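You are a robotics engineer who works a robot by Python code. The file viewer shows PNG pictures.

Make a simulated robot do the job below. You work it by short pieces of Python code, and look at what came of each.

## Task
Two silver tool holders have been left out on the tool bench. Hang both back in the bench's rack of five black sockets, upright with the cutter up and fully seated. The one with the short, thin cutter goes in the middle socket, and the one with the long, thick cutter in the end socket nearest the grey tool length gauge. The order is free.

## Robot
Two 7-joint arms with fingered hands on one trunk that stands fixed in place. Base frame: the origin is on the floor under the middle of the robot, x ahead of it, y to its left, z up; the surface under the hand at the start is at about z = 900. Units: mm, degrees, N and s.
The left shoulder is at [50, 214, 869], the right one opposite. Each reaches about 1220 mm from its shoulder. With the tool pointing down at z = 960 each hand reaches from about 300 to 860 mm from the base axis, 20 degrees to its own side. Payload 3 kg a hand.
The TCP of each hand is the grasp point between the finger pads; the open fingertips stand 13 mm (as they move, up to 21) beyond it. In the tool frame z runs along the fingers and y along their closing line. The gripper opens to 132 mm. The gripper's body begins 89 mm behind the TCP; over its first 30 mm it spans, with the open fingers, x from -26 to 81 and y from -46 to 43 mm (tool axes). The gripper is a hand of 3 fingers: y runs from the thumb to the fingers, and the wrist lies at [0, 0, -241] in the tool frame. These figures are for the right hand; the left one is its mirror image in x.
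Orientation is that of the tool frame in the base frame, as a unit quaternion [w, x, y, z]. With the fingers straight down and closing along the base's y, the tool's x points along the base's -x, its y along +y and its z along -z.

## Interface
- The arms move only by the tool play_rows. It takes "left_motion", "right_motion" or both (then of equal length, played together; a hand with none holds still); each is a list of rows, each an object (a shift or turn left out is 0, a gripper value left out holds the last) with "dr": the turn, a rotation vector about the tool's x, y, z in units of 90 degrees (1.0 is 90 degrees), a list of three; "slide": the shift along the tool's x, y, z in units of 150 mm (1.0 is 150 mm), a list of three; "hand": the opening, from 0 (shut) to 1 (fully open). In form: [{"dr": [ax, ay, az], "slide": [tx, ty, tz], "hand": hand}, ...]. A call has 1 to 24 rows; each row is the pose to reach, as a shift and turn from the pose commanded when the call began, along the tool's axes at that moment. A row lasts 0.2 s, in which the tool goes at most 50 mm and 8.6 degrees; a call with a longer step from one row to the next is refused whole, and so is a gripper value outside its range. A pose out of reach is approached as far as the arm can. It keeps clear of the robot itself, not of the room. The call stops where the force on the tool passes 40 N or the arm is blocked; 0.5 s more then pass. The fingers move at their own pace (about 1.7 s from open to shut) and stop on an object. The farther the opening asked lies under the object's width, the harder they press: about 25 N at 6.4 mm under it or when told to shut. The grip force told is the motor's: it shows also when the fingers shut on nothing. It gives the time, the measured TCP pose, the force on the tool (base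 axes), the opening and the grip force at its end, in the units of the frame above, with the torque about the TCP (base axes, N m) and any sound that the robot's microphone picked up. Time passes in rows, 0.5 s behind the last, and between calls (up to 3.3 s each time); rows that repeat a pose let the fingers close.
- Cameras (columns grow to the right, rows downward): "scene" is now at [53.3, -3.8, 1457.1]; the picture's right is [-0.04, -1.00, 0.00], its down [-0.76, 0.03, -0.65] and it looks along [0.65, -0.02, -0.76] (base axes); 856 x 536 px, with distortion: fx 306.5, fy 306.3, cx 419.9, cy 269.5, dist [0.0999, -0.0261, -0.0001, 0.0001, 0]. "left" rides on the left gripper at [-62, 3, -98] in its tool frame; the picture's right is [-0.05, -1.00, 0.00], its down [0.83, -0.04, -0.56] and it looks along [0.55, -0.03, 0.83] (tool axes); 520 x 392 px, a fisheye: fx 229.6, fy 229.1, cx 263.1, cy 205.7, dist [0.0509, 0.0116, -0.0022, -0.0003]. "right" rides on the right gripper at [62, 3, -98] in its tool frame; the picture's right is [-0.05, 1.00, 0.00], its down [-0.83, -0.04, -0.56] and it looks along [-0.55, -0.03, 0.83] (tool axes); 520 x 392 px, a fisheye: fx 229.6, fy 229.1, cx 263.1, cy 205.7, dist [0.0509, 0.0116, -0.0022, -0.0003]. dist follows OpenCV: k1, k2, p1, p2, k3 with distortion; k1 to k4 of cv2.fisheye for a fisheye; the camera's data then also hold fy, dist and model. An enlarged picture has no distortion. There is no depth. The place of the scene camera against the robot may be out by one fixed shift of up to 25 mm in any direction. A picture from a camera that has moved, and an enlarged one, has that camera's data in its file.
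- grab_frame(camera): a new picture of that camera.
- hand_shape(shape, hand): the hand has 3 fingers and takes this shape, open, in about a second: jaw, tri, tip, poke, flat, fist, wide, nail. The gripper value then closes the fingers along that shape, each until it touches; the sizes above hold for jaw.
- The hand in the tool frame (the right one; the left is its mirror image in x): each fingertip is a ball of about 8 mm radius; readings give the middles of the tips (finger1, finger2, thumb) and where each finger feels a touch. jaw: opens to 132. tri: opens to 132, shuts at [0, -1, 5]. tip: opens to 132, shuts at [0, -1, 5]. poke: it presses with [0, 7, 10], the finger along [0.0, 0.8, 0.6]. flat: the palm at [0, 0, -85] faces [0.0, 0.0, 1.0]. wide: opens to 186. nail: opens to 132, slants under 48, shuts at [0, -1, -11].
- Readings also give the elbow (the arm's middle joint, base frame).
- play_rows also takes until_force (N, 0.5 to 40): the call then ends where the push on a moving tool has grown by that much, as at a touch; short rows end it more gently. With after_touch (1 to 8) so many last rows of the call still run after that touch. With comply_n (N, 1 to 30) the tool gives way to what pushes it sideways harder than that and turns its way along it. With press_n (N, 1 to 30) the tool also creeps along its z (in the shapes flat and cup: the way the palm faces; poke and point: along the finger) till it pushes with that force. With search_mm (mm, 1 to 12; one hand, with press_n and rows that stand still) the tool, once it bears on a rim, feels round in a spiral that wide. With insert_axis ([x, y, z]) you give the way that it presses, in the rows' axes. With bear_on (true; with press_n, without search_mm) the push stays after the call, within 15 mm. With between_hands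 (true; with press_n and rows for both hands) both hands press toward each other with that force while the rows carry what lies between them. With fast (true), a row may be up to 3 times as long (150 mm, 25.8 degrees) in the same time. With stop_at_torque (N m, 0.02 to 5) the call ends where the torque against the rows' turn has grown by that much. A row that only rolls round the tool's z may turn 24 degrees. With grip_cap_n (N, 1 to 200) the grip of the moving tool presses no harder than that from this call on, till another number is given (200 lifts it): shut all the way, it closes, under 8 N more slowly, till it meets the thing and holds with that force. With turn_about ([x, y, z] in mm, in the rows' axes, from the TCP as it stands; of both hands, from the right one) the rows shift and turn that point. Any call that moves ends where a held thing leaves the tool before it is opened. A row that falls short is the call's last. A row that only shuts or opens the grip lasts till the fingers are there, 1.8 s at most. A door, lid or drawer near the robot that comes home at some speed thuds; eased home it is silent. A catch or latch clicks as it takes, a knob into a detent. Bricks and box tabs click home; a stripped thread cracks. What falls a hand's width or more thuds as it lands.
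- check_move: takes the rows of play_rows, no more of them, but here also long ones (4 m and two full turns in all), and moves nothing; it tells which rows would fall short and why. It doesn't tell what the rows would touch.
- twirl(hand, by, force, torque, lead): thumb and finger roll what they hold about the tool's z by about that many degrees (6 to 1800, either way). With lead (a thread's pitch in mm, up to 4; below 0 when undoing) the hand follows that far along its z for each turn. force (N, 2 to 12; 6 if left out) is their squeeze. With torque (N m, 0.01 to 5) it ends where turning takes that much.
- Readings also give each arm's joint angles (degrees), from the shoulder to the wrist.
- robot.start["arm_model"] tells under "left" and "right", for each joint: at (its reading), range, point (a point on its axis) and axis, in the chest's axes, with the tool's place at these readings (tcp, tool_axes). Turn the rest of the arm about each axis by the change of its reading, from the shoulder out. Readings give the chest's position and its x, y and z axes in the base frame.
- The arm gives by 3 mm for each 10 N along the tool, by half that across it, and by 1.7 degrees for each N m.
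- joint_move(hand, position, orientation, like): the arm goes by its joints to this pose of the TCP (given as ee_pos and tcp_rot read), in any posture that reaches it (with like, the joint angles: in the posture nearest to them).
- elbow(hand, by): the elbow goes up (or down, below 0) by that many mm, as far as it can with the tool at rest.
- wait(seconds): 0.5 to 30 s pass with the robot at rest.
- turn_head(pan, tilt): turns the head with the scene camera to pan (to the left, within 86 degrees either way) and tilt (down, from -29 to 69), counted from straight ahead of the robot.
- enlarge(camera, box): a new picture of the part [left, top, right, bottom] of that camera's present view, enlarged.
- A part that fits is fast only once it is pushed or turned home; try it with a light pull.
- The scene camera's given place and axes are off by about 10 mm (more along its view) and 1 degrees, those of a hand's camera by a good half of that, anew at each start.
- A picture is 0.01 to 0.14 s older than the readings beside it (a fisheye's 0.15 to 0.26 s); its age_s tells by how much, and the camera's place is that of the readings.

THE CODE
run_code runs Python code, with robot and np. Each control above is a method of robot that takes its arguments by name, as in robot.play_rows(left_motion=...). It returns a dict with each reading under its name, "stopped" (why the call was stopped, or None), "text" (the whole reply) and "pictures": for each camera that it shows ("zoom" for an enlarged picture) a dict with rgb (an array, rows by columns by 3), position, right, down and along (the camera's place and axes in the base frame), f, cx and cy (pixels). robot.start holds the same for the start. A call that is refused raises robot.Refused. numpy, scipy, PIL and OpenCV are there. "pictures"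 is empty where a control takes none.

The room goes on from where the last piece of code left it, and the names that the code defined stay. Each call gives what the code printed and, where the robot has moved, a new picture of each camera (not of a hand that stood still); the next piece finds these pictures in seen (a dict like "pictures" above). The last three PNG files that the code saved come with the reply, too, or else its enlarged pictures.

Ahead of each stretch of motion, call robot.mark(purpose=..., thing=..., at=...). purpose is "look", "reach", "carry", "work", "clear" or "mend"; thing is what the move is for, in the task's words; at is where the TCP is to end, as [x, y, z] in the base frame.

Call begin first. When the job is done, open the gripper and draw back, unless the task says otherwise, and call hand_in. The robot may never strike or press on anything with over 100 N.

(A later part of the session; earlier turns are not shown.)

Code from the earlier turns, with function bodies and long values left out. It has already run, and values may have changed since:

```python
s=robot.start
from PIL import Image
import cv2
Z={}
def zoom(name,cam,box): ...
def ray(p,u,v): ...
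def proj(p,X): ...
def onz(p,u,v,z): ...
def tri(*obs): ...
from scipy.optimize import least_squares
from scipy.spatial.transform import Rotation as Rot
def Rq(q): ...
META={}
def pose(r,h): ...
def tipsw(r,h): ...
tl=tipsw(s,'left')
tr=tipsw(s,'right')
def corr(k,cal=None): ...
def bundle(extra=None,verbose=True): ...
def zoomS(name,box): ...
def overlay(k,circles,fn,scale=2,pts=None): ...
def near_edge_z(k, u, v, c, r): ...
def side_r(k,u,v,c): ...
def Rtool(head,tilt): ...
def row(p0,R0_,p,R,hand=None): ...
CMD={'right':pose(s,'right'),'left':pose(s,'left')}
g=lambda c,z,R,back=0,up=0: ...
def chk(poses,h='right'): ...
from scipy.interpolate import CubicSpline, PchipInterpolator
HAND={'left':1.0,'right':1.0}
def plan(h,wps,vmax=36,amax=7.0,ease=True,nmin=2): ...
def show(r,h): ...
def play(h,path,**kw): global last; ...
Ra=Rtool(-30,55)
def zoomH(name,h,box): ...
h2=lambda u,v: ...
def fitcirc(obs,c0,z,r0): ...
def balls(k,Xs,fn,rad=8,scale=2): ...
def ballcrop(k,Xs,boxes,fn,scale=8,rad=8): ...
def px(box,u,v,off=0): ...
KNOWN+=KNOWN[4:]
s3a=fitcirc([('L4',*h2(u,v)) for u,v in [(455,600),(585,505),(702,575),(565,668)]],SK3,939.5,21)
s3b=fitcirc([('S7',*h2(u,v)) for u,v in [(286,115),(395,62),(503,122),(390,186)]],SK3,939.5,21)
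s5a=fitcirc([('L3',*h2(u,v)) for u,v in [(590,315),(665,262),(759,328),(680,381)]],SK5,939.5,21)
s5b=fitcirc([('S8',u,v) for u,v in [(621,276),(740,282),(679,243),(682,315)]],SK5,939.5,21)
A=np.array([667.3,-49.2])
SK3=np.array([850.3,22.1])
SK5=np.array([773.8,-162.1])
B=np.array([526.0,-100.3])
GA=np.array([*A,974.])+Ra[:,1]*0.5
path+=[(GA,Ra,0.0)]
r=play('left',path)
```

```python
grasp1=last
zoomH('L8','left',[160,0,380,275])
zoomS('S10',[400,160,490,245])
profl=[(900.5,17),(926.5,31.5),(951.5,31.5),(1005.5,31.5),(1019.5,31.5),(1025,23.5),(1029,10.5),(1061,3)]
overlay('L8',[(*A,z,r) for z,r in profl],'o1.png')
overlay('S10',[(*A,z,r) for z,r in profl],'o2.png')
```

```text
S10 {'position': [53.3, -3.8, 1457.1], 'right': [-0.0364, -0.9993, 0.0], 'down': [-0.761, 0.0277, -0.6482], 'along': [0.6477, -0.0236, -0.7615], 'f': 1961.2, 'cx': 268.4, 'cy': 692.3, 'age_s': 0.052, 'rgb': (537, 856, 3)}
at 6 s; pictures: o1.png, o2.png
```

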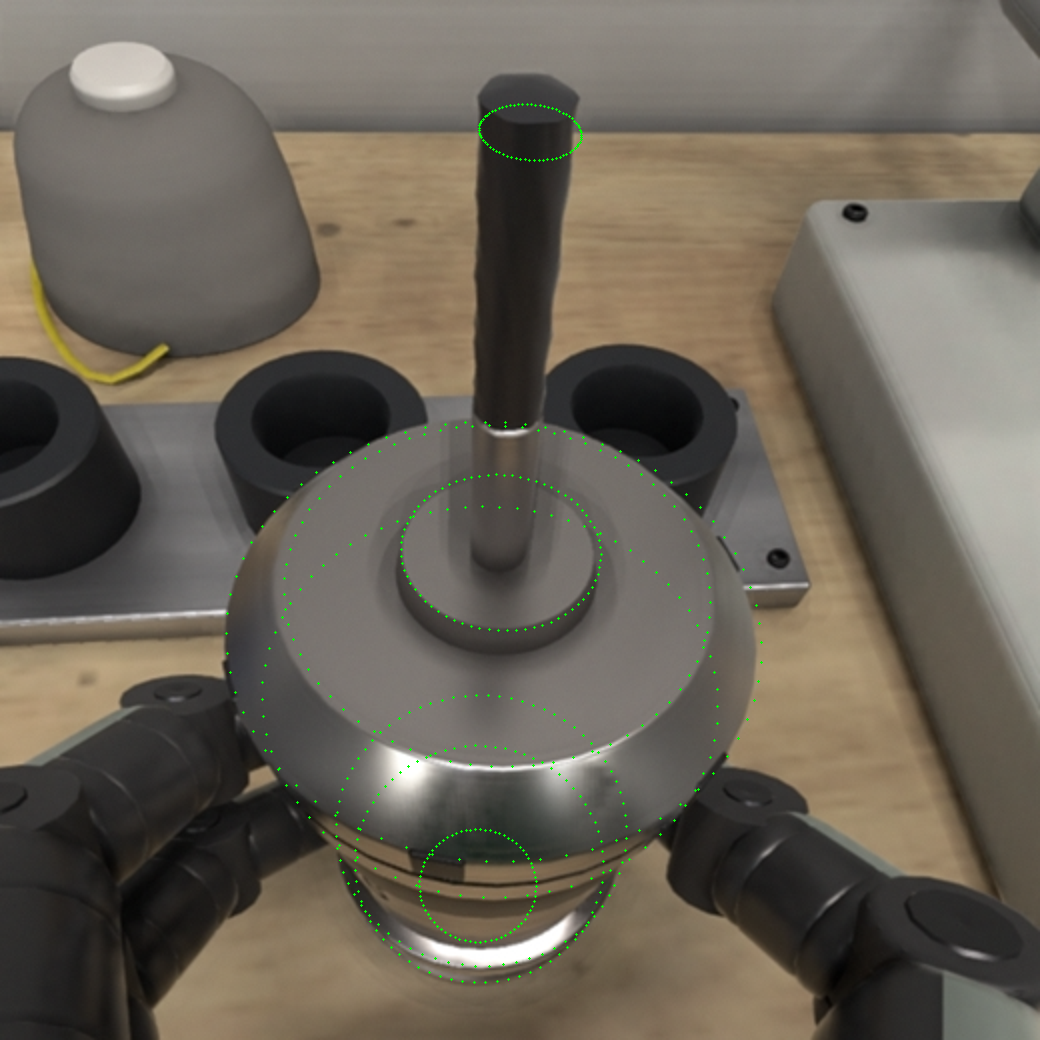

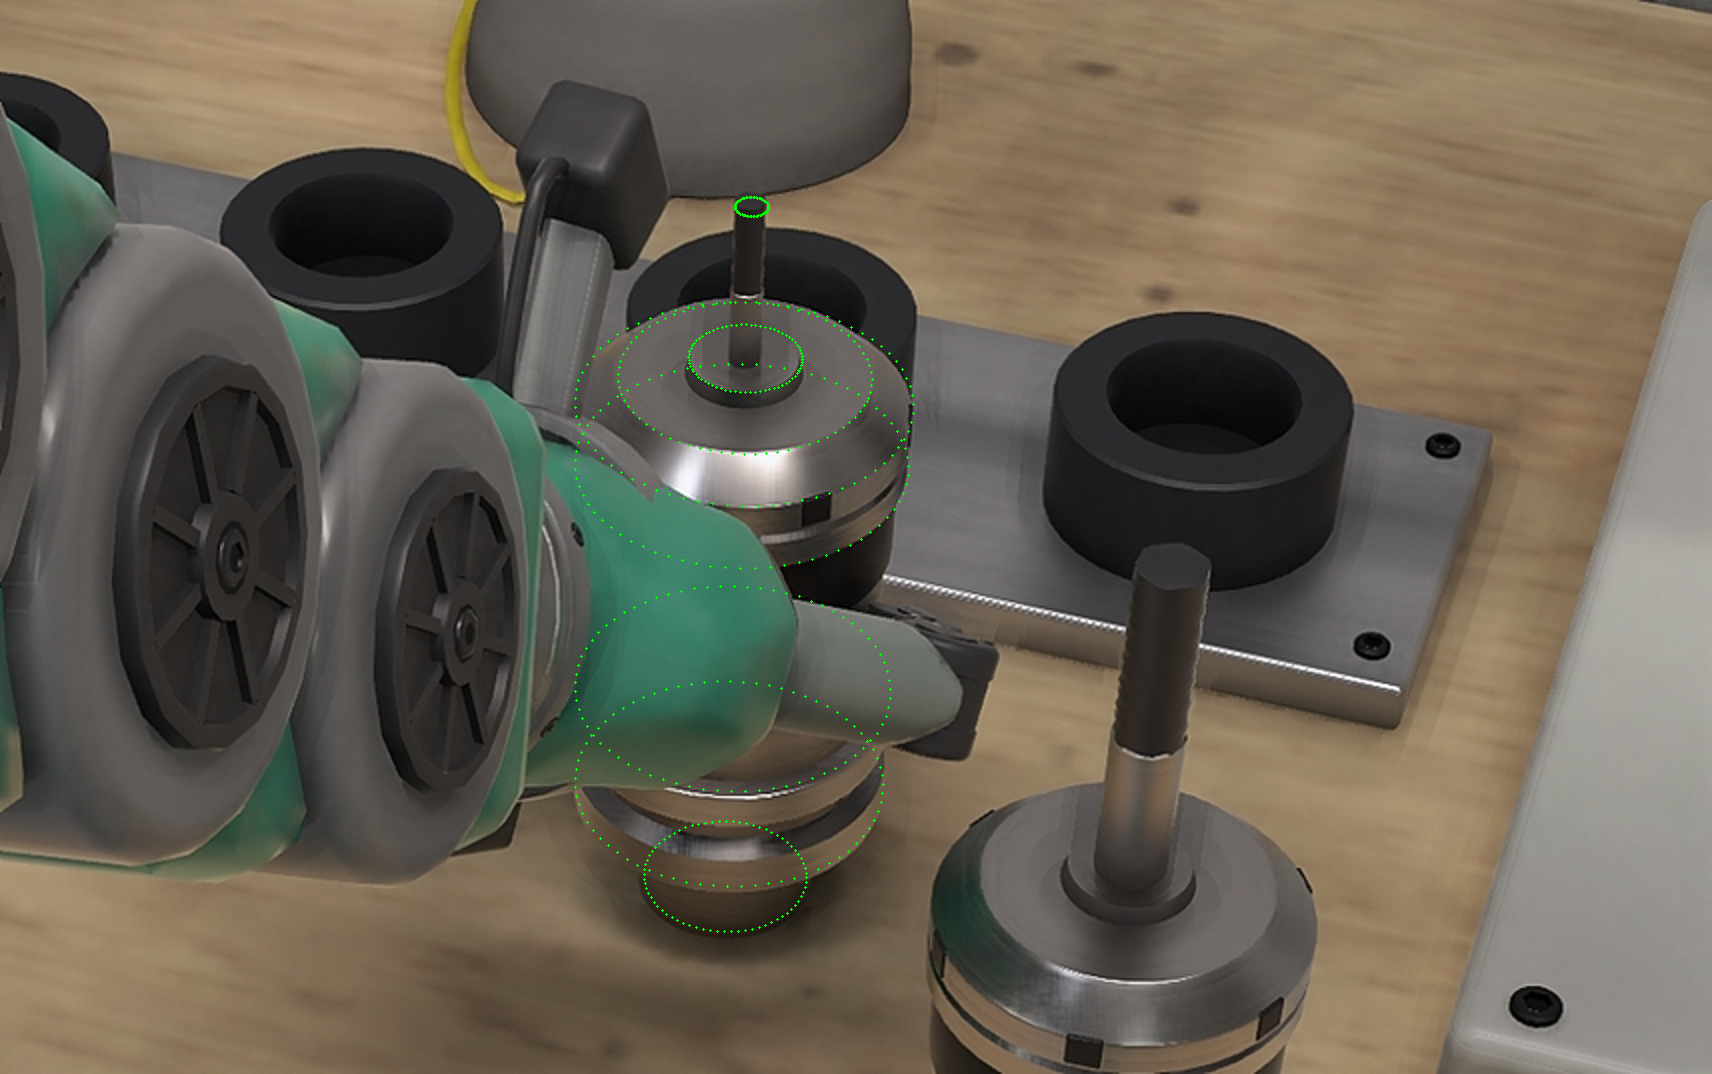

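```python
Rc=Rtool(-15,55)
off=Ra.T@(GA-np.array([*A,974.]))
def tcp_for(c,z,R): return np.array([*c,z])+R@off
top=tcp_for(SK3,974+60,Rc)
robot.mark(purpose='carry',thing='tool holder with the short, thin cutter',at=tcp_for(SK3,974+15,Rc).round(0).tolist())
mid=A+0.4*(SK3-A)
path=plan('left',[(GA+[0,0,22],Ra,None),(tcp_for(mid,974+68,Rtool(-24,55)),Rtool(-24,55),None),(top,Rc,None)],vmax=24)
print(len(path),[p.round(0).tolist() for p,_,_ in path])
r=play('left',path)
```

```text
12 [[668.0, -49.0, 983.0], [669.0, -48.0, 1002.0], [683.0, -43.0, 1019.0], [701.0, -36.0, 1031.0], [722.0, -28.0, 1039.0], [743.0, -19.0, 1042.0], [765.0, -11.0, 1042.0], [787.0, -2.0, 1041.0], [808.0, 6.0, 1040.0], [830.0, 15.0, 1038.0], [844.0, 20.0, 1035.0], [850.0, 23.0, 1034.0]]
t 7.5 stopped stopped in row 5 (left hand): the held thing left the tool; the commanded pose is now the measured one | pos [ 691.6  -38.8 1029.4] err [-158.8  -61.4   -4.6] rot err [ -0.14  -0.22 -13.1 ]
 F [0.4, -1.5, -0.5] T [-0.04, -0.01, 0.02] w 10.0 grip 0.2 tips [[-12.4, 11.9, 5.3], [12.1, 13.1, 5.3], [0.2, -13.2, 4.1]]
 other: {"left joints allow a turn about the tool's z of": [360.0, -200.0], 'stopped in row 5 (left hand)': 'the held thing left the tool; the commanded pose is now the measured one'} joints [-20.8, 5.2, 7.2, 30.3, -5.3, -3.7, 77.7] elbow [332.3, 160.7, 1366.3]
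at 8 s; pictures: scene, left
```

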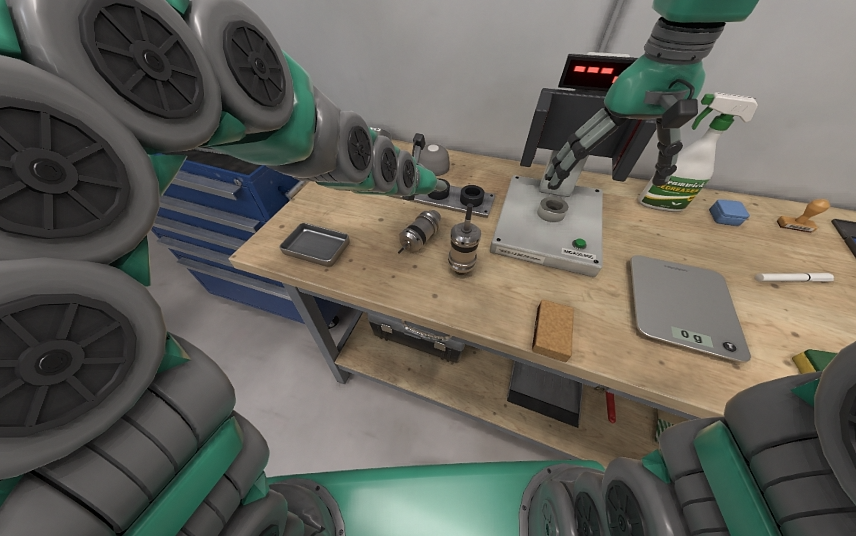

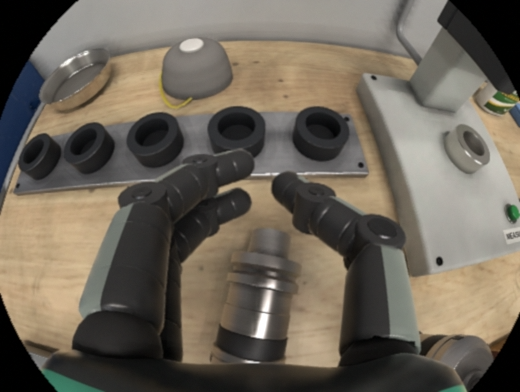

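```python
print(last['text'])
CMD['left']=pose(last,'left')
zoomS('S11',[385,195,490,285])
zoomH('L9','left',[185,205,335,375])
zoomH('R6','right',[380,130,500,250])
```

```text
time: 7.5
left_ee_pos: [691.6, -38.8, 1029.4]
left_tcp_rot: [0.45, 0.215, 0.86, -0.113]
left_ft_force: [0.4, -1.5, -0.5]
left_torque: [-0.04, -0.01, 0.02]
left_width: 10.0
left_grasp_force: 0.2
left_shape: jaw
left_fingertips: [[-12.4, 11.9, 5.3], [12.1, 13.1, 5.3], [0.2, -13.2, 4.1]]
left_joint angles: [-20.8, 5.2, 7.2, 30.3, -5.3, -3.7, 77.7]
left_elbow: [332.3, 160.7, 1366.3]
right_ee_pos: [454.8, -278.8, 1184.6]
right_tcp_rot: [0.0, 0.053, 0.999, -0.001]
right_ft_force: [-0.6, -0.3, 0.2]
right_torque: [-0.02, -0.02, 0.01]
right_width: 131.9
right_grasp_force: 0.0
right_shape: jaw
right_fingertips: [[11.1, 73.7, 4.9], [-11.9, 74.5, 4.0], [-0.1, -75.2, 4.0]]
right_joint angles: [11.1, 0.9, -1.2, 19.4, 2.5, 33.2, -94.5]
right_elbow: [211.0, -233.9, 1497.7]
left joints allow a turn about the tool's z of: [360.0, -200.0]
chest position: [-0.7, -0.5, 954.2]
chest axes: [[1.0, 0.0, 0.0], [0.0, 1.0, 0.0], [0.0, 0.0, 1.0]]
head pan, tilt: [-2.1, 49.6]
stopped in row 5 (left hand): the held thing left the tool; the commanded pose is now the measured one
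S11 {'position': [53.3, -3.8, 1457.1], 'right': [-0.0364, -0.9993, 0.0], 'down': [-0.761, 0.0277, -0.6482], 'along': [0.6477, -0.0236, -0.7615], 'f': 1834.7, 'cx': 323.6, 'cy': 443.6, 'age_s': 0.03, 'rgb': (537, 856, 3)}
at 8 s; pictures: 049_zoom.png, 050_zoom.png, 051_zoom.png
```

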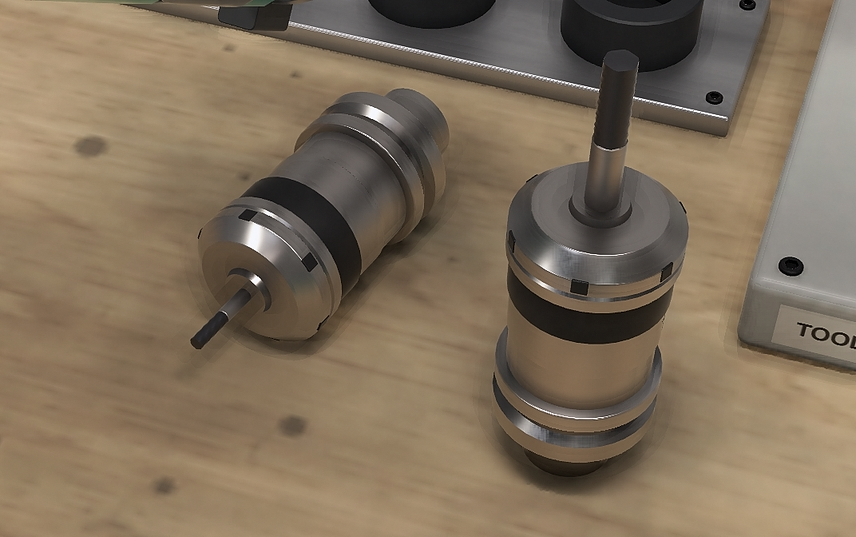

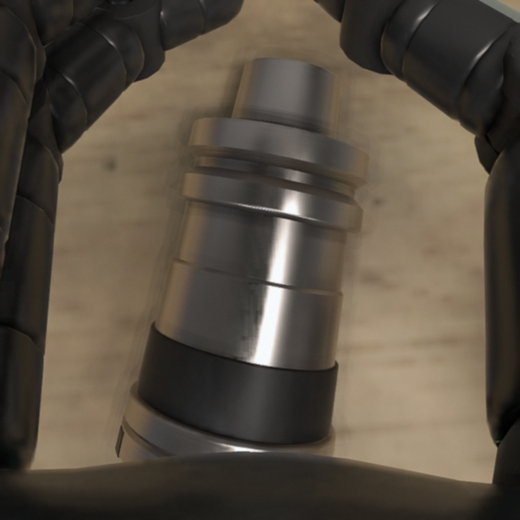

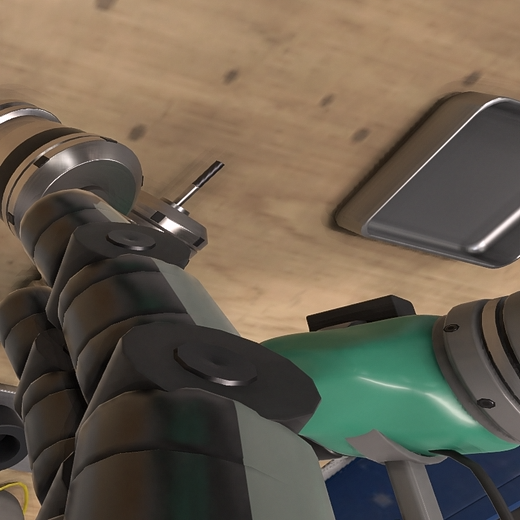

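```python
tip=tri((corr('S11'),197,344),(corr('R6'),219,164));print('tip',tip)
print('tip@932',onz(corr('S11'),197,344,932),'collet',onz(corr('S11'),249,290,932))
def cyl_overlay(k,base,ax,prof,fn,scale=2):
    p=corr(k);im=np.array(Image.fromarray(Z[k]['rgb']).resize((Z[k]['rgb'].shape[1]*scale,Z[k]['rgb'].shape[0]*scale),Image.BICUBIC))
    t=np.linspace(0,2*np.pi,61);a=np.cross(ax,[0.3,0.5,0.8]);a/=np.linalg.norm(a);b=np.cross(ax,a)
    for sdist,r in prof:
        X=base+ax*sdist+r*(np.outer(np.cos(t),a)+np.outer(np.sin(t),b))
        ok=(X-p['position'])@p['along']>5
        uv=(proj(p,X)+.5)*scale-.5
        for q in uv[ok]: cv2.circle(im,(int(round(q[0])),int(round(q[1]))),1,(0,255,0),-1)
    Image.fromarray(im).save(fn)
PROF=[(0,17),(25.5,31.5),(50.5,31.5),(87.5,29.2),(105,31.5),(119,31.5),(124.5,23.5),(128.5,10.5)]
zoomS('S12',[385,195,490,285])
print('diff',np.abs(Z['S12']['rgb'].astype(int)-Z['S11']['rgb']).mean(), np.percentile(np.abs(Z['S12']['rgb'].astype(int)-Z['S11']['rgb']),99.9))
T=onz(corr('S11'),197,344,932);E=onz(corr('L9'),290,75,932);print(E,np.linalg.norm(T-E))
ax=(T-E)/np.linalg.norm(T-E);base=T-ax*161
print(base,ax,np.degrees(np.arctan2(-ax[1],-ax[0])))
cyl_overlay('S12',base,ax,PROF+[(161,3)],'o1.png');cyl_overlay('L9',base,ax,PROF,'o2.png')
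```

```text
tip (array([558. ,  45.4, 932. ]), [0.5, 0.5])
tip@932 [557.32871313  45.19472123 932.        ] collet [586.27062556  24.03993539 932.        ]
S12 {'position': [53.3, -3.8, 1457.1], 'right': [-0.0364, -0.9993, 0.0], 'down': [-0.761, 0.0277, -0.6482], 'along': [0.6477, -0.0236, -0.7615], 'f': 1834.7, 'cx': 323.6, 'cy': 443.6, 'age_s': 0.03, 'rgb': (537, 856, 3)}
diff 0.7994678814459005 3.0
[686.75065296 -50.64148745 932.        ] 161.04228452613933
[686.71667092 -50.61632395 932.        ] [-0.80365191  0.59509966  0.        ] -36.51973692493358
at 8 s; pictures: o1.png, o2.png
```

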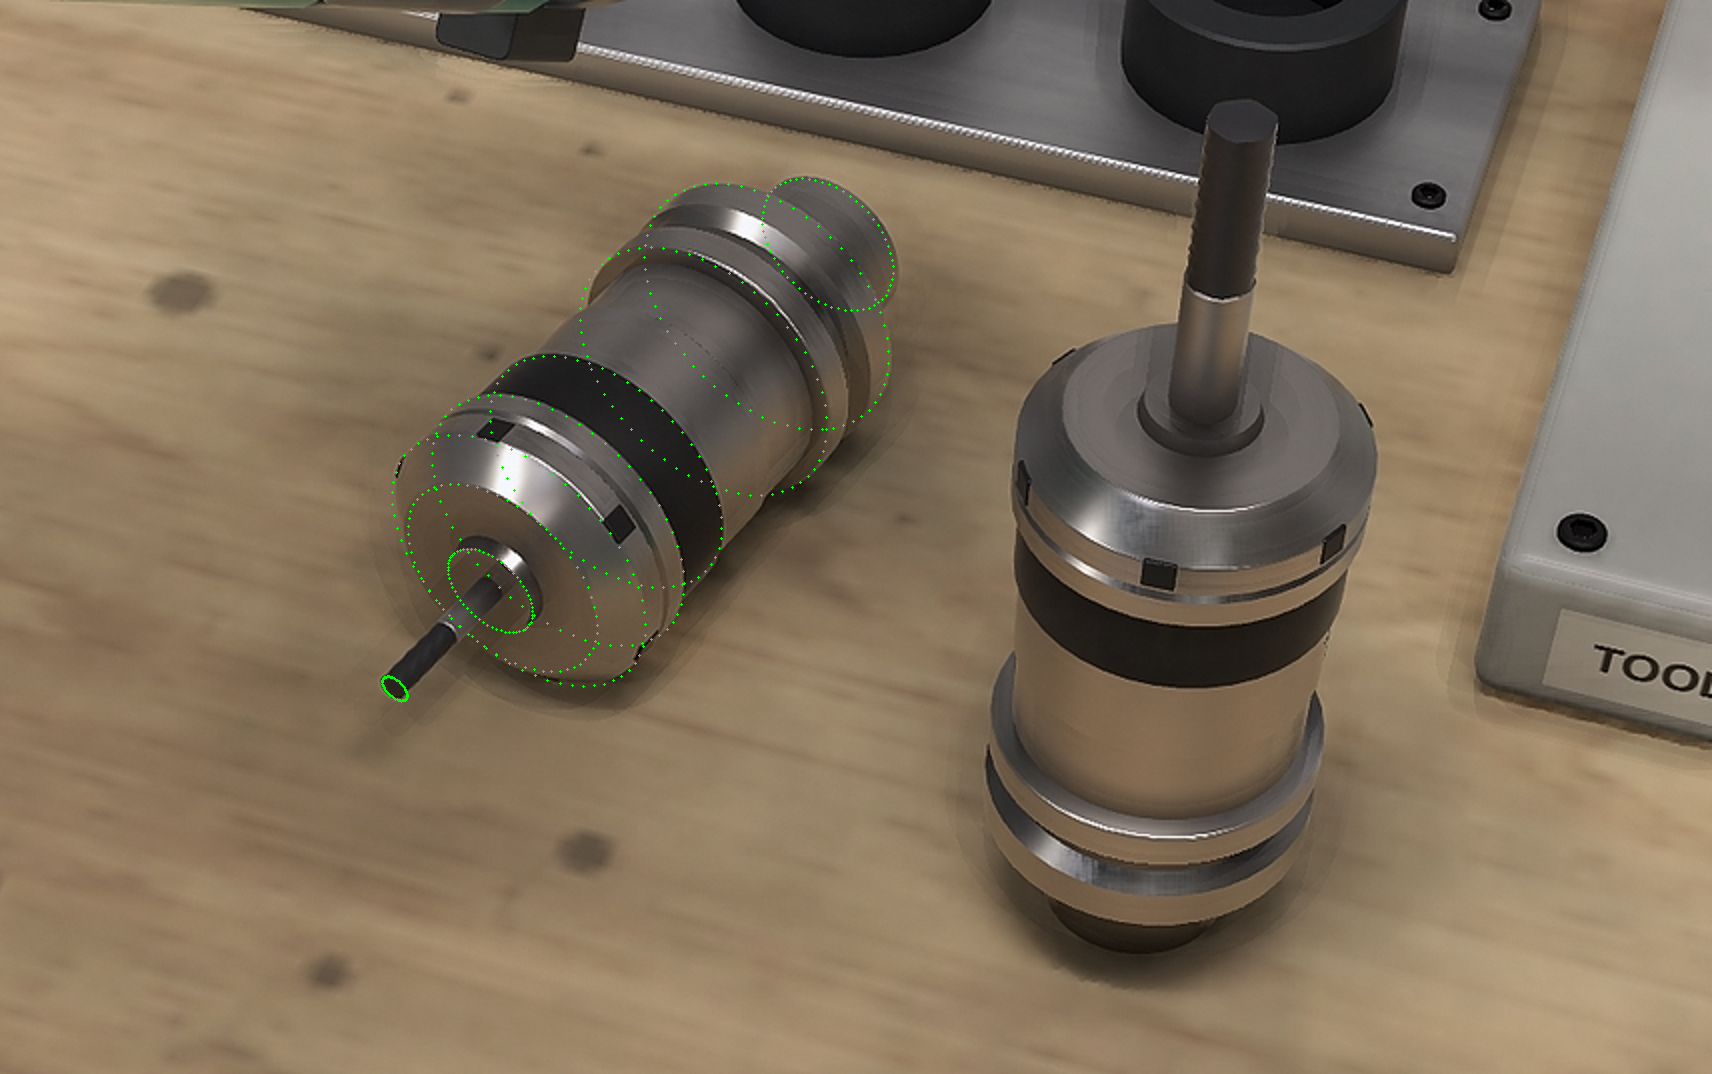

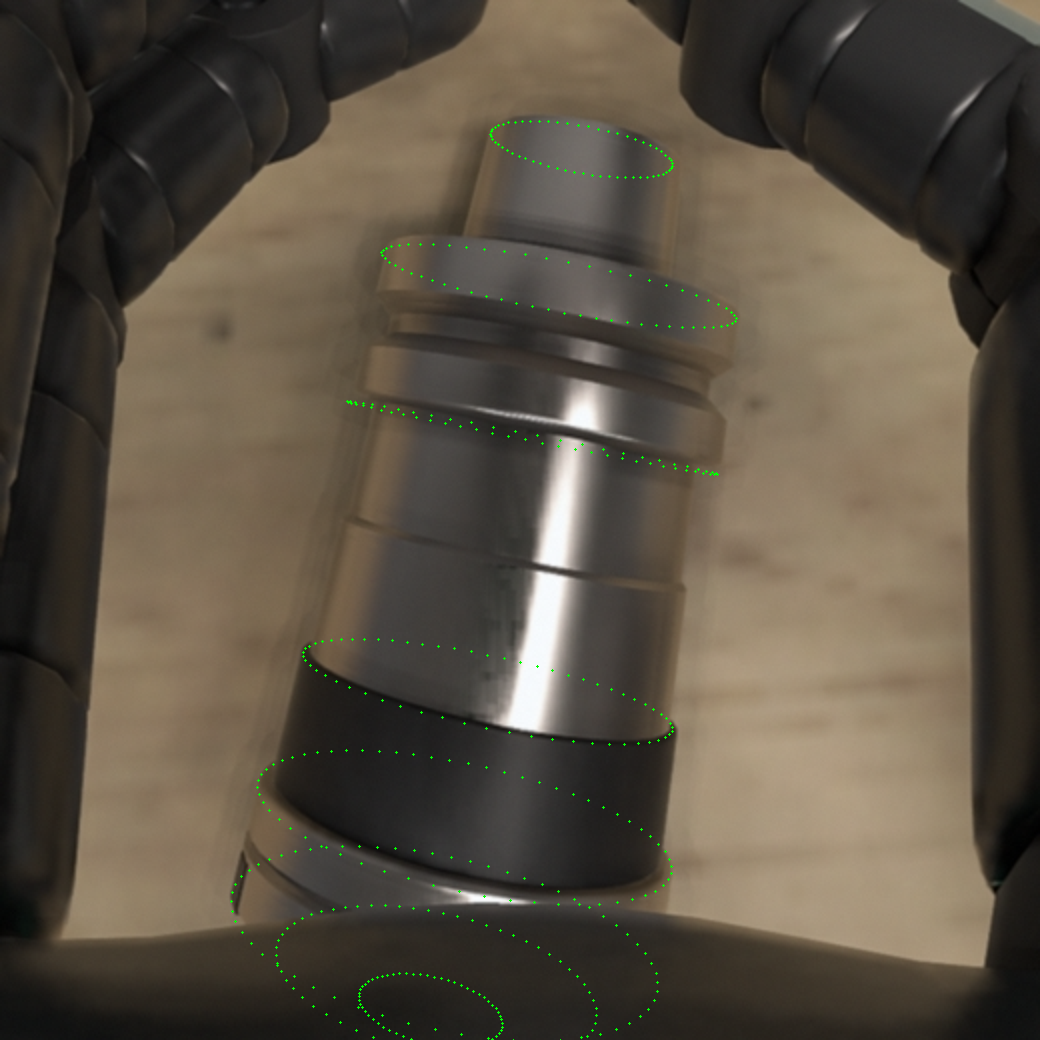

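```python
lay_base,lay_ax=base.copy(),ax.copy()
def toolpt(k,u,v,x):
    o,d=ray(corr(k),u,v);p,R=META[k][1];o=R.T@(o-p);d=R.T@d
    return (o+d*(x-o[0])/d[0]).round(1)
for x in (-20,-22,-24):
    print('w50 finger DIP',toolpt('L8',*h2(178,692),x),'PIP',toolpt('L8',*h2(0,797),x),'lowDIP',toolpt('L8',*h2(203,823),x+24))
for x in (-9,-11,-13):
    print('w50 thumb DIP',toolpt('L8',*h2(748,793),x),'PIP',toolpt('L8',*h2(962,925),x))
print('w96 DIP',toolpt('L6',*h2(287,358),-22),toolpt('L7',*h2(722,485),-11))
zoomH('L10','left',[80,130,270,390]);zoomH('L11','left',[255,130,445,390])
Z['L12']=seen['left'] if 'left' in seen else robot.grab_frame(camera='left')['pictures']['left'];META['L12']=('left',pose(last,'left'))
im=(255*(Z['L12']['rgb']/255.)**0.65).astype(np.uint8)
Image.fromarray(im).resize((1560,1176),Image.BICUBIC).save('o1.png')
```

```text
w50 finger DIP [-20.   45.2 -15. ] PIP [-20.   52.1 -45.5] lowDIP [  4.   46.5 -14.3]
w50 finger DIP [-22.   42.9 -19.6] PIP [-22.   49.4 -48.6] lowDIP [  2.   45.  -17.1]
w50 finger DIP [-24.   40.7 -24.2] PIP [-24.   46.8 -51.6] lowDIP [  0.   43.6 -20. ]
w50 thumb DIP [ -9.  -42.7 -17.6] PIP [ -9.  -59.  -46.9]
w50 thumb DIP [-11.  -40.9 -21.1] PIP [-11.  -56.6 -49.2]
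w50 thumb DIP [-13.  -39.2 -24.6] PIP [-13.  -54.2 -51.5]
w96 DIP [-22.   55.1 -23.2] [-11.  -56.4 -21.7]
at 8 s; pictures: o1.png
```

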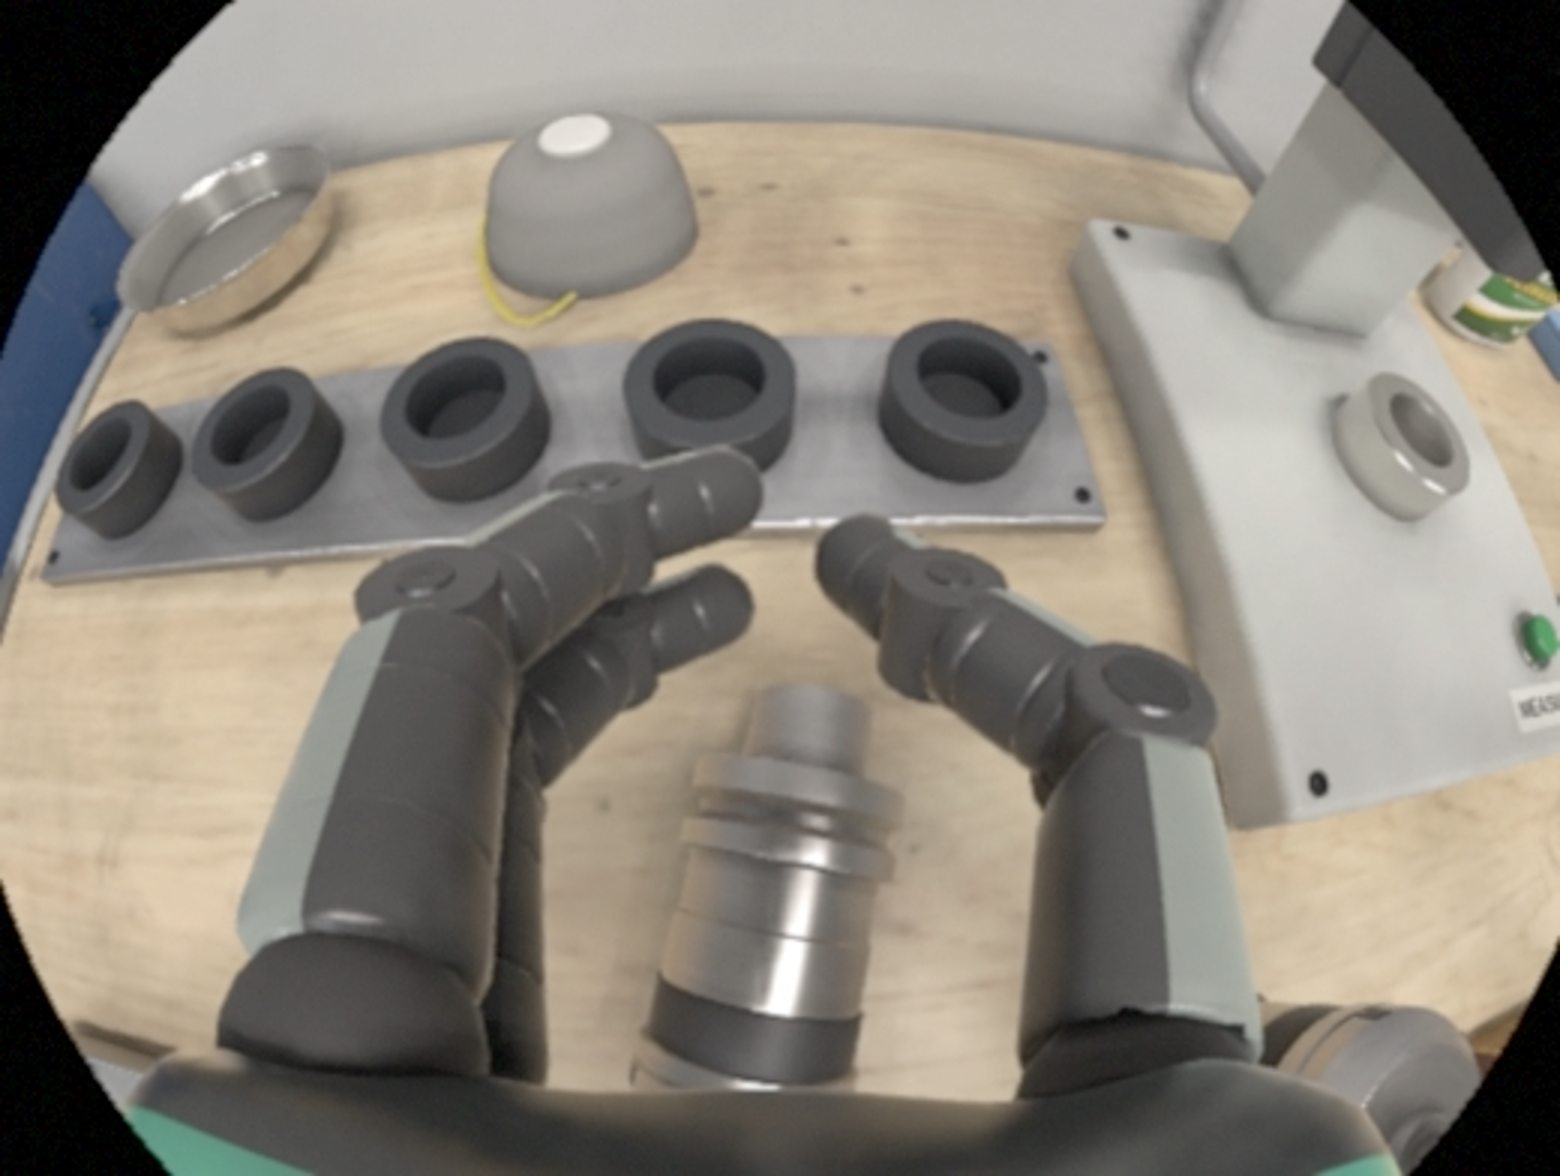

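```python
h3=lambda u,v:((u+.5)/3-.5,(v+.5)/3-.5)
print('shut finger DIP',toolpt('L12',*h3(598,480),-22),'PIP',toolpt('L12',*h3(424,574),-23.5),'tip',toolpt('L12',*h3(718,492),-12))
print('shut thumb DIP',toolpt('L12',*h3(949,570),-11),'PIP',toolpt('L12',*h3(1148,685),-12.5),'tip',toolpt('L12',*h3(858,560),0))
# inner silhouettes in the mid plane of each digit
for nm,x,pts in [('finger',-12,[(745,520),(660,560),(600,610),(525,670),(520,700),(505,800),(492,950)]),('thumb',0,[(820,590),(880,640),(890,690),(940,715),(1030,775),(1040,830),(1022,1050)])]:
    print(nm,[toolpt('L12',*h3(u,v),x)[1:].tolist() for u,v in pts])
print('w50 mid', toolpt('L8',*h2(178,692),-22),toolpt('L8',*h2(0,797),-23.5),toolpt('L8',*h2(748,793),-11),toolpt('L8',*h2(962,925),-12.5))
# open hand from the scene camera (right hand at the start)
def toolpt2(k,u,v,x,tp):
    o,d=ray(corr(k),u,v);p,R=tp;o=R.T@(o-p);d=R.T@d
    return (o+d*(x-o[0])/d[0]).round(1)
tp=pose(s,'right')
print('open R finger DIP',toolpt2('S5',213,403,22,tp),'PIP',toolpt2('S5',291,305,23.5,tp),'base',toolpt2('S5',445,165,12,tp))
print('open R thumb DIP',toolpt2('S5',680,395,11,tp),'PIP',toolpt2('S5',699,297,12.5,tp))
```

```text
shut finger DIP [-22.   27.5 -13. ] PIP [-23.5  39.9 -43.5] tip [-12.   11.9   7. ]
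shut thumb DIP [-11.  -24.7 -15. ] PIP [-12.5 -44.9 -43.4] tip [  0.  -13.7   6.6]
finger [[6.5, -3.8], [17.9, -18.2], [23.4, -31.8], [29.3, -44.8], [28.2, -50.0], [25.2, -64.1], [21.7, -79.4]]
thumb [[-6.4, -4.7], [-15.2, -18.5], [-15.4, -30.4], [-21.8, -35.4], [-31.7, -46.4], [-30.6, -55.3], [-22.6, -81.3]]
w50 mid [-22.   42.9 -19.6] [-23.5  47.4 -50.8] [-11.  -40.9 -21.1] [-12.5 -54.8 -51. ]
open R finger DIP [ 22.   69.6 -17.8] PIP [ 23.5  59.4 -50.9] base [ 12.   28.8 -85.9]
open R thumb DIP [ 11.  -71.4 -17.5] PIP [ 12.5 -57.8 -49.9]
at 8 s; pictures: none, as the robot has not moved
```

```python
def Rz(a): return Rot.from_euler('z',a,degrees=True).as_matrix()
def RT(head,tilt,roll): return Rtool(head,tilt)@Rz(roll)
lay_head=np.degrees(np.arctan2(-lay_ax[1],-lay_ax[0]))
SG=77.0
C0=lay_base+lay_ax*SG
Rp=RT(lay_head,0,180);print(Rp.round(2),C0)
GP=np.array([C0[0],C0[1],916.5])
def chk(poses,h='left'):
    r=robot.check_move(**{h+'_motion':[row(*CMD[h],np.array(p,float),R) for p,R in poses]});print(r['text'].split('\n')[0]);return r
def hp(c,R,zc=-30): return np.array(c,float)-R[:,2]*zc     # TCP for a holder centre c lying at tool z=zc
seq=[((675,-25,1035),RT(-29,42,45)),((655,-15,1035),RT(-31,28,90)),((640,-8,1030),RT(-34,14,135)),(GP+[0,0,80],Rp),(GP,Rp),(GP+[0,0,40],Rp)]
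for c,h,t,ro in [((650,20,990),-20,10,160),((680,50,1000),-15,30,125),((730,80,1010),-12,60,100),((780,90,1020),-10,90,90),((785,85,1030),-10,90,45),((800,70,1045),-12,90,0),((*SK3,1045),-14,90,0),((*SK3,1000),-14,90,0)]:
    R=RT(h,t,ro);seq.append((hp(c,R),R))
R=RT(-14,90,0);seq.append((hp((*SK3,1000),R)-R[:,2]*110,R))
r=chk(seq)
print('thick by the left hand, level')
for hd in (-70,-85,-95):
    R=RT(hd,90,0);R2_=RT(-50,90,0)
    r=chk([((720,60,1020),RT(-30,80,0)),(hp((*B,990),R,-45)-R[:,2]*110,R),(hp((*B,985),R,-45),R),(hp((*B,1045),R,-45),R),(hp((*SK5,1045),R2_,-45),R2_),(hp((*SK5,1000),R2_,-45),R2_)])
print('thick by the right hand, from above')
for th in (0,10,20):
    R=RT(0,th,0);R2_=RT(-15,th,0)
    r=chk([(np.array([*B,1100.]),R),(np.array([*B,1005.]),R),(np.array([*B,1060.]),R),(np.array([*SK5,1060.]),R2_),(np.array([*SK5,1020.]),R2_),(np.array([*SK5,1020.])-R2_[:,2]*100,R2_)],'right')
```

```text
[[ 0.8 -0.6  0. ]
 [-0.6 -0.8  0. ]
 [ 0.   0.  -1. ]] [624.83547371  -4.79365016 932.        ]
left hand would fall short: row 4, 5, 6, 7 (row 4: joint 3, 7 at its end (1 is at the shoulder); short by 9.0 mm and 79.0 degrees; another posture of the arm reaches the last pose)
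thick by the left hand, level
left hand would fall short: row 2, 3 (row 2: joint 4 at its end (1 is at the shoulder); short by 139.0 mm and 24.0 degrees; another posture of the arm reaches the last pose)
every row is in reach
every row is in reach
thick by the right hand, from above
right hand would fall short: row 4, 6 (row 4: joint 6 at its end (1 is at the shoulder); short by 11.0 mm and 1.0 degrees; no clear posture reaches the last pose from here; it does with the tool turned by [7.0, -13.0, 0.0] degrees about the base axes)
every row is in reach
every row is in reach
at 8 s; pictures: scene
```

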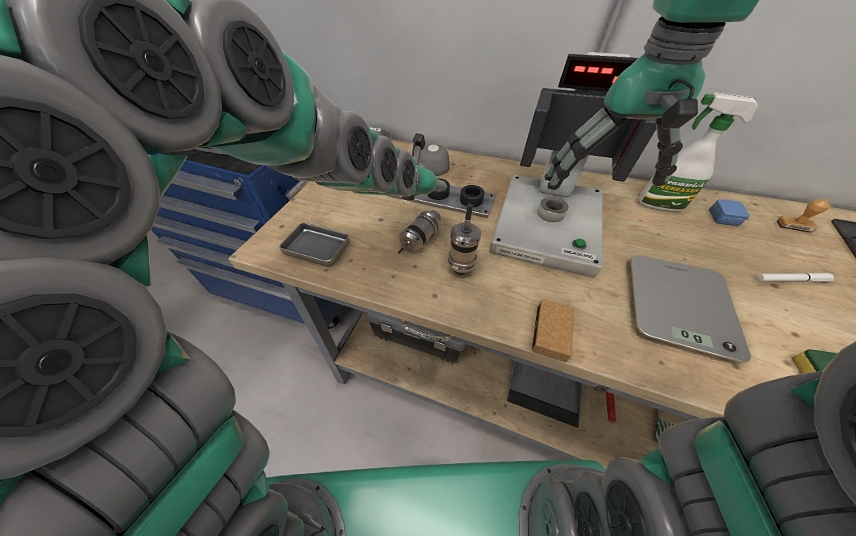

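```python
def rows_for(h,path):
    p0,R0_=CMD[h];prev=np.zeros(3);rows=[]
    for w in path:
        p,R=w[0],w[1];hd=w[2] if len(w)>2 else None
        v=Rot.from_matrix(R0_.T@R).as_rotvec();n=np.linalg.norm(v)
        if n>1e-6:
            v2=v-2*np.pi*v/n
            if np.linalg.norm(v2-prev)<np.linalg.norm(v-prev): v=v2
        prev=v
        d={'dr':(v/(np.pi/2)).tolist(),'slide':(R0_.T@(np.array(p,float)-p0)/150).tolist()}
        if hd is not None: d['hand']=float(hd)
        rows.append(d)
    return rows
def chk(poses,h='left'):
    r=robot.check_move(**{h+'_motion':rows_for(h,poses)});print(r['text'].split('\n')[0]);return r
def play(h,path,**kw):
    global last
    r=robot.play_rows(**{h+'_motion':rows_for(h,path)},**kw);last=r
    CMD[h]=(np.array(path[-1][0],float),path[-1][1])
    if path[-1][2] is not None: HAND[h]=path[-1][2]
    show(r,h)
    extra=[l for l in r['text'].split('\n') if not l.startswith(('left_','right_','chest','head','time','left joints','right joints'))]
    print(extra)
    if r['stopped']: CMD[h]=pose(r,h)
    return r
r=chk(seq)
# arm model for clearance estimates
AM=s['arm_model'];chest=np.array([-0.7,-0.5,954.2])
def fk(h,q):
    m=AM[h];R=np.eye(3);t=np.zeros(3);pts=[]
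    for a,p,q0,qi in zip(m['axis'],m['point'],m['at'],q):
        p=np.array(p);pts.append(R@p+t+chest)
        Ri=Rot.from_rotvec(np.array(a)*np.radians(qi-q0)).as_matrix()
        t=t+R@(p-Ri@p);R=R@Ri
    return R@np.array(m['tcp'])+t+chest,R@np.array(m['tool_axes']).T,np.array(pts)
def ik(h,p,R,q0):
    lo,hi=np.array(AM[h]['range']).T
    sc=np.array([1,3,2,4,1,3,1.])
    def res(q):
        a,b,_=fk(h,q);return np.r_[a-p,np.degrees(Rot.from_matrix(b@R.T).as_rotvec())*3,(q-q0)*sc*0.03]
    so=least_squares(res,np.clip(q0,lo+.01,hi-.01),bounds=(lo,hi));return so.x,np.linalg.norm(so.fun[:6])
q=np.array(last['left_joint angles']);print(fk('left',q)[0],last['left_ee_pos'])
for p,R in seq:
    q,e=ik('left',np.array(p,float),R,q);print(np.round(p),q.round(0),round(e,1),'wrist',fk('left',q)[2][5].round(0))
```

```text
every row is in reach
[ 548.26297818   16.91983021 1068.24684915] [691.6, -38.8, 1029.4]
[ 675  -25 1035] [-29.   9.  11.  20. -17.  10.  39.] 0.1 wrist [ 534.   53. 1214.]
[ 655  -15 1035] [-33.   8.  13.  18. -20.  18.  -7.] 0.0 wrist [ 558.   43. 1248.]
[ 640   -8 1030] [-35.  10.  13.  15. -19.  25. -57.] 0.0 wrist [ 592.   25. 1264.]
[625.  -5. 996.] [ -35.   13.   10.   12.  -16.   31. -106.] 0.0 wrist [ 625.   -5. 1238.]
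[625.  -5. 916.] [ -35.   14.   12.   13.  -17.   28. -105.] 0.0 wrist [ 625.   -5. 1158.]
[625.  -5. 956.] [ -35.   13.   11.   12.  -17.   29. -106.] 0.0 wrist [ 625.   -5. 1198.]
[655.  18. 960.] [-32.  12.  12.  14. -19.  25. -70.] 0.0 wrist [ 616.   33. 1198.]
[694.  46. 974.] [-24.  11.   8.  19. -18.  14. -28.] 0.0 wrist [ 578.   77. 1183.]
[755.  75. 995.] [-14.  13.   7.  21.   3.  -1. -24.] 0.0 wrist [ 551.  118. 1116.]
[ 810.   85. 1020.] [-17.  17.   8.  20.  -8. -13.  -3.] 0.0 wrist [ 572.  127. 1020.]
[ 815.   80. 1030.] [-20.  16.  11.  19. -11. -12.  40.] 0.0 wrist [ 577.  122. 1030.]
[ 829.   64. 1045.] [-23.  16.  13.  18. -15. -10.  86.] 0.0 wrist [ 593.  114. 1045.]
[ 879.   15. 1045.] [-25.  18.  10.  13. -14.  -6.  92.] 0.0 wrist [ 645.   73. 1045.]
[ 879.   15. 1000.] [-25.  20.  10.  13. -14.  -7.  93.] 0.0 wrist [ 645.   73. 1000.]
[ 773.   41. 1000.] [-24.  17.  12.  21. -13. -15.  84.] 0.0 wrist [ 539.  100. 1000.]
at 8 s; pictures: scene
```

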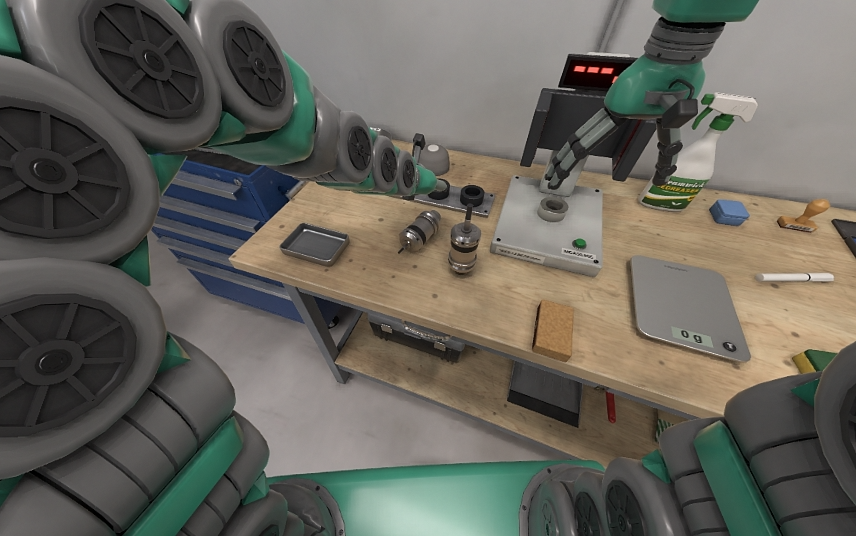

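```python
def plan2(h,wps,vmax=30,amax=7.8,ease=True,hand0=None,zc=0.):
    """wps: [(pos,(head,tilt,roll),hand)], the first being the start; pos is the point at tool z=zc"""
    Q0=np.array([np.r_[w[0],w[1],w[2]] for w in wps],float)
    Rs=[RT(*q[3:6]) for q in Q0]
    d=[max(np.linalg.norm(Q0[i+1,:3]-Q0[i,:3])/vmax,np.linalg.norm(Q0[i+1,3:6]-Q0[i,3:6])/amax,1e-3) for i in range(len(Q0)-1)]
    t=np.r_[0,np.cumsum(d)];f=PchipInterpolator(t,Q0)
    tt=np.linspace(0,t[-1],500);Q=f(tt);RR=Rot.from_matrix(np.array([RT(*q[3:6]) for q in Q]))
    PP=Q[:,:3]-RR.as_matrix()[:,:,2]*zc
    ds=np.maximum(np.maximum(np.linalg.norm(np.diff(PP,axis=0),axis=1)/vmax,np.degrees((RR[:-1].inv()*RR[1:]).magnitude())/amax),1e-9)
    S=np.r_[0,np.cumsum(ds)]
    n=int(np.ceil(S[-1]+(1.85 if ease else 0)));w=np.ones(n)
    if ease and n>=4: w[0]=.4;w[-1]=.3;w[1]=.8;w[-2]=.65
    Q=f(np.interp(np.cumsum(w)/w.sum()*S[-1],S,tt))
    return [(q[:3]-RT(*q[3:6])[:,2]*zc,RT(*q[3:6]),float(np.clip(q[6],0,1))) for q in Q]
def htr(R):
    z=R[:,2];t=np.degrees(np.arccos(-z[2]));hd=np.degrees(np.arctan2(z[1],z[0]));M=Rtool(hd,t).T@R
    return (hd,t,np.degrees(np.arctan2(M[1,0],M[0,0])))
def spheres(h,op):
    t=8+66*op;k=40+19*op;cx=-62 if h=='left' else 62
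    return [((cx,3,-104),26),((0,0,-112),46),((0,0,-170),52),((0,0,-241),62),((12,t,5),9),((-12,t,5),9),((0,-t,4),9),((12,k,-48),13),((-12,k,-48),13),((0,-k,-48),14),((12,27+43*op,-16),11),((-12,27+43*op,-16),11),((0,-27-43*op,-16),11)]
def segd(X,a,b):
    u=np.clip((X-a)@(b-a)/((b-a)@(b-a)),0,1);return np.linalg.norm(X-a-u*(b-a))
def clear(h,path,caps):
    out={}
    for nm,(a,b,r) in caps.items():
        out[nm]=min((round(segd(p+R@np.array(c,float),np.array(a,float),np.array(b,float))-r-rr,0),i,j) for i,(p,R,op) in enumerate(path) for j,(c,rr) in enumerate(spheres(h,op)))
    out['table']=min((round((p+R@np.array(c,float))[2]-rr-900.7),i,j) for i,(p,R,op) in enumerate(path) for j,(c,rr) in enumerate(spheres(h,op)))
    return out
CAPS={'thickbody':((*B,900),(*B,1010),32),'thickcut':((*B,1010),(*B,1089),7),'lying':(lay_base+lay_ax*35,lay_base+lay_ax*115,32)}
a0=htr(CMD['left'][1]);print(a0)
path=plan2('left',[(CMD['left'][0],a0,0.0),((662,-12,1036),(-30,30,80),0.72),(GP+[0,0,85],(lay_head,0,180),0.72)],amax=8.4,ease=False)
print(len(path),clear('left',path,CAPS))
r=chk(path)
robot.mark(purpose='mend',thing='tool holder with the short, thin cutter',at=GP.round(0).tolist())
if len(path)<=24 and 'every row' in r['text']: r=play('left',path)
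```

```text
(np.float64(-28.132388408553282), np.float64(55.254481520895894), np.float64(-0.05990147270032679))
24 {'thickbody': (np.float64(36.0), 23, 11), 'thickcut': (np.float64(58.0), 13, 0), 'lying': (np.float64(32.0), 8, 6), 'table': (87, 23, 4)}
every row is in reach
t 13.0 stopped None | pos [ 625.6   -2.2 1001.8] err [0.8 2.6 0.3] rot err [-0.22  0.07 -0.1 ]
 F [-0.7, -0.5, 0.2] T [-0.01, -0.04, 0.0] w 92.9 grip 0.0 tips [[-12.6, 55.8, 5.1], [12.3, 54.8, 4.9], [0.1, -55.5, 3.9]]
 other: {"left joints allow a turn about the tool's z of": [70.0, -290.0]} joints [-55.5, 10.1, 23.4, 12.1, -38.7, 30.2, -99.8] elbow [405.4, 108.7, 1343.6]
[]
at 13 s; pictures: scene, left
```

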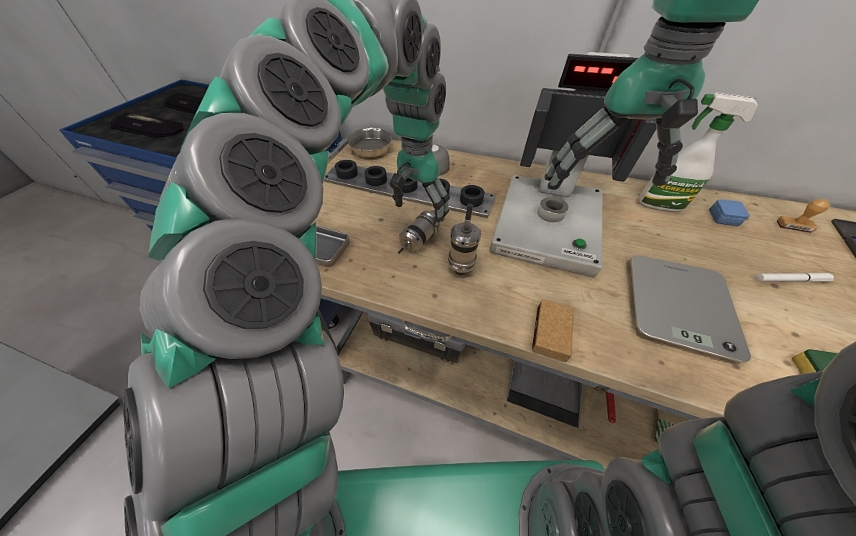

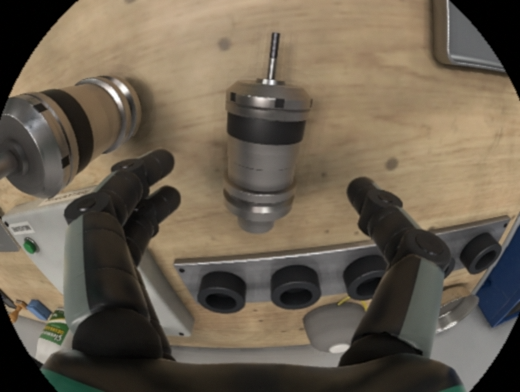

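```python
zoomH('L13','left',[165,20,365,245])
print(Z['L13']['position'], pose(last,'left')[0]+pose(last,'left')[1]@np.array([-62,3,-98]))
cyl_overlay('L13',lay_base,lay_ax,PROF+[(161,3)],'o1.png')
zoomH('L14','left',[0,60,160,215])
overlay('L14',[(*B,z,r) for z,r in profl[:-1]],'o2.png')
```

```text
[ 572.1   30.2 1098.3] [ 574.16952105   32.74418941 1099.73267821]
at 13 s; pictures: o1.png, o2.png
```

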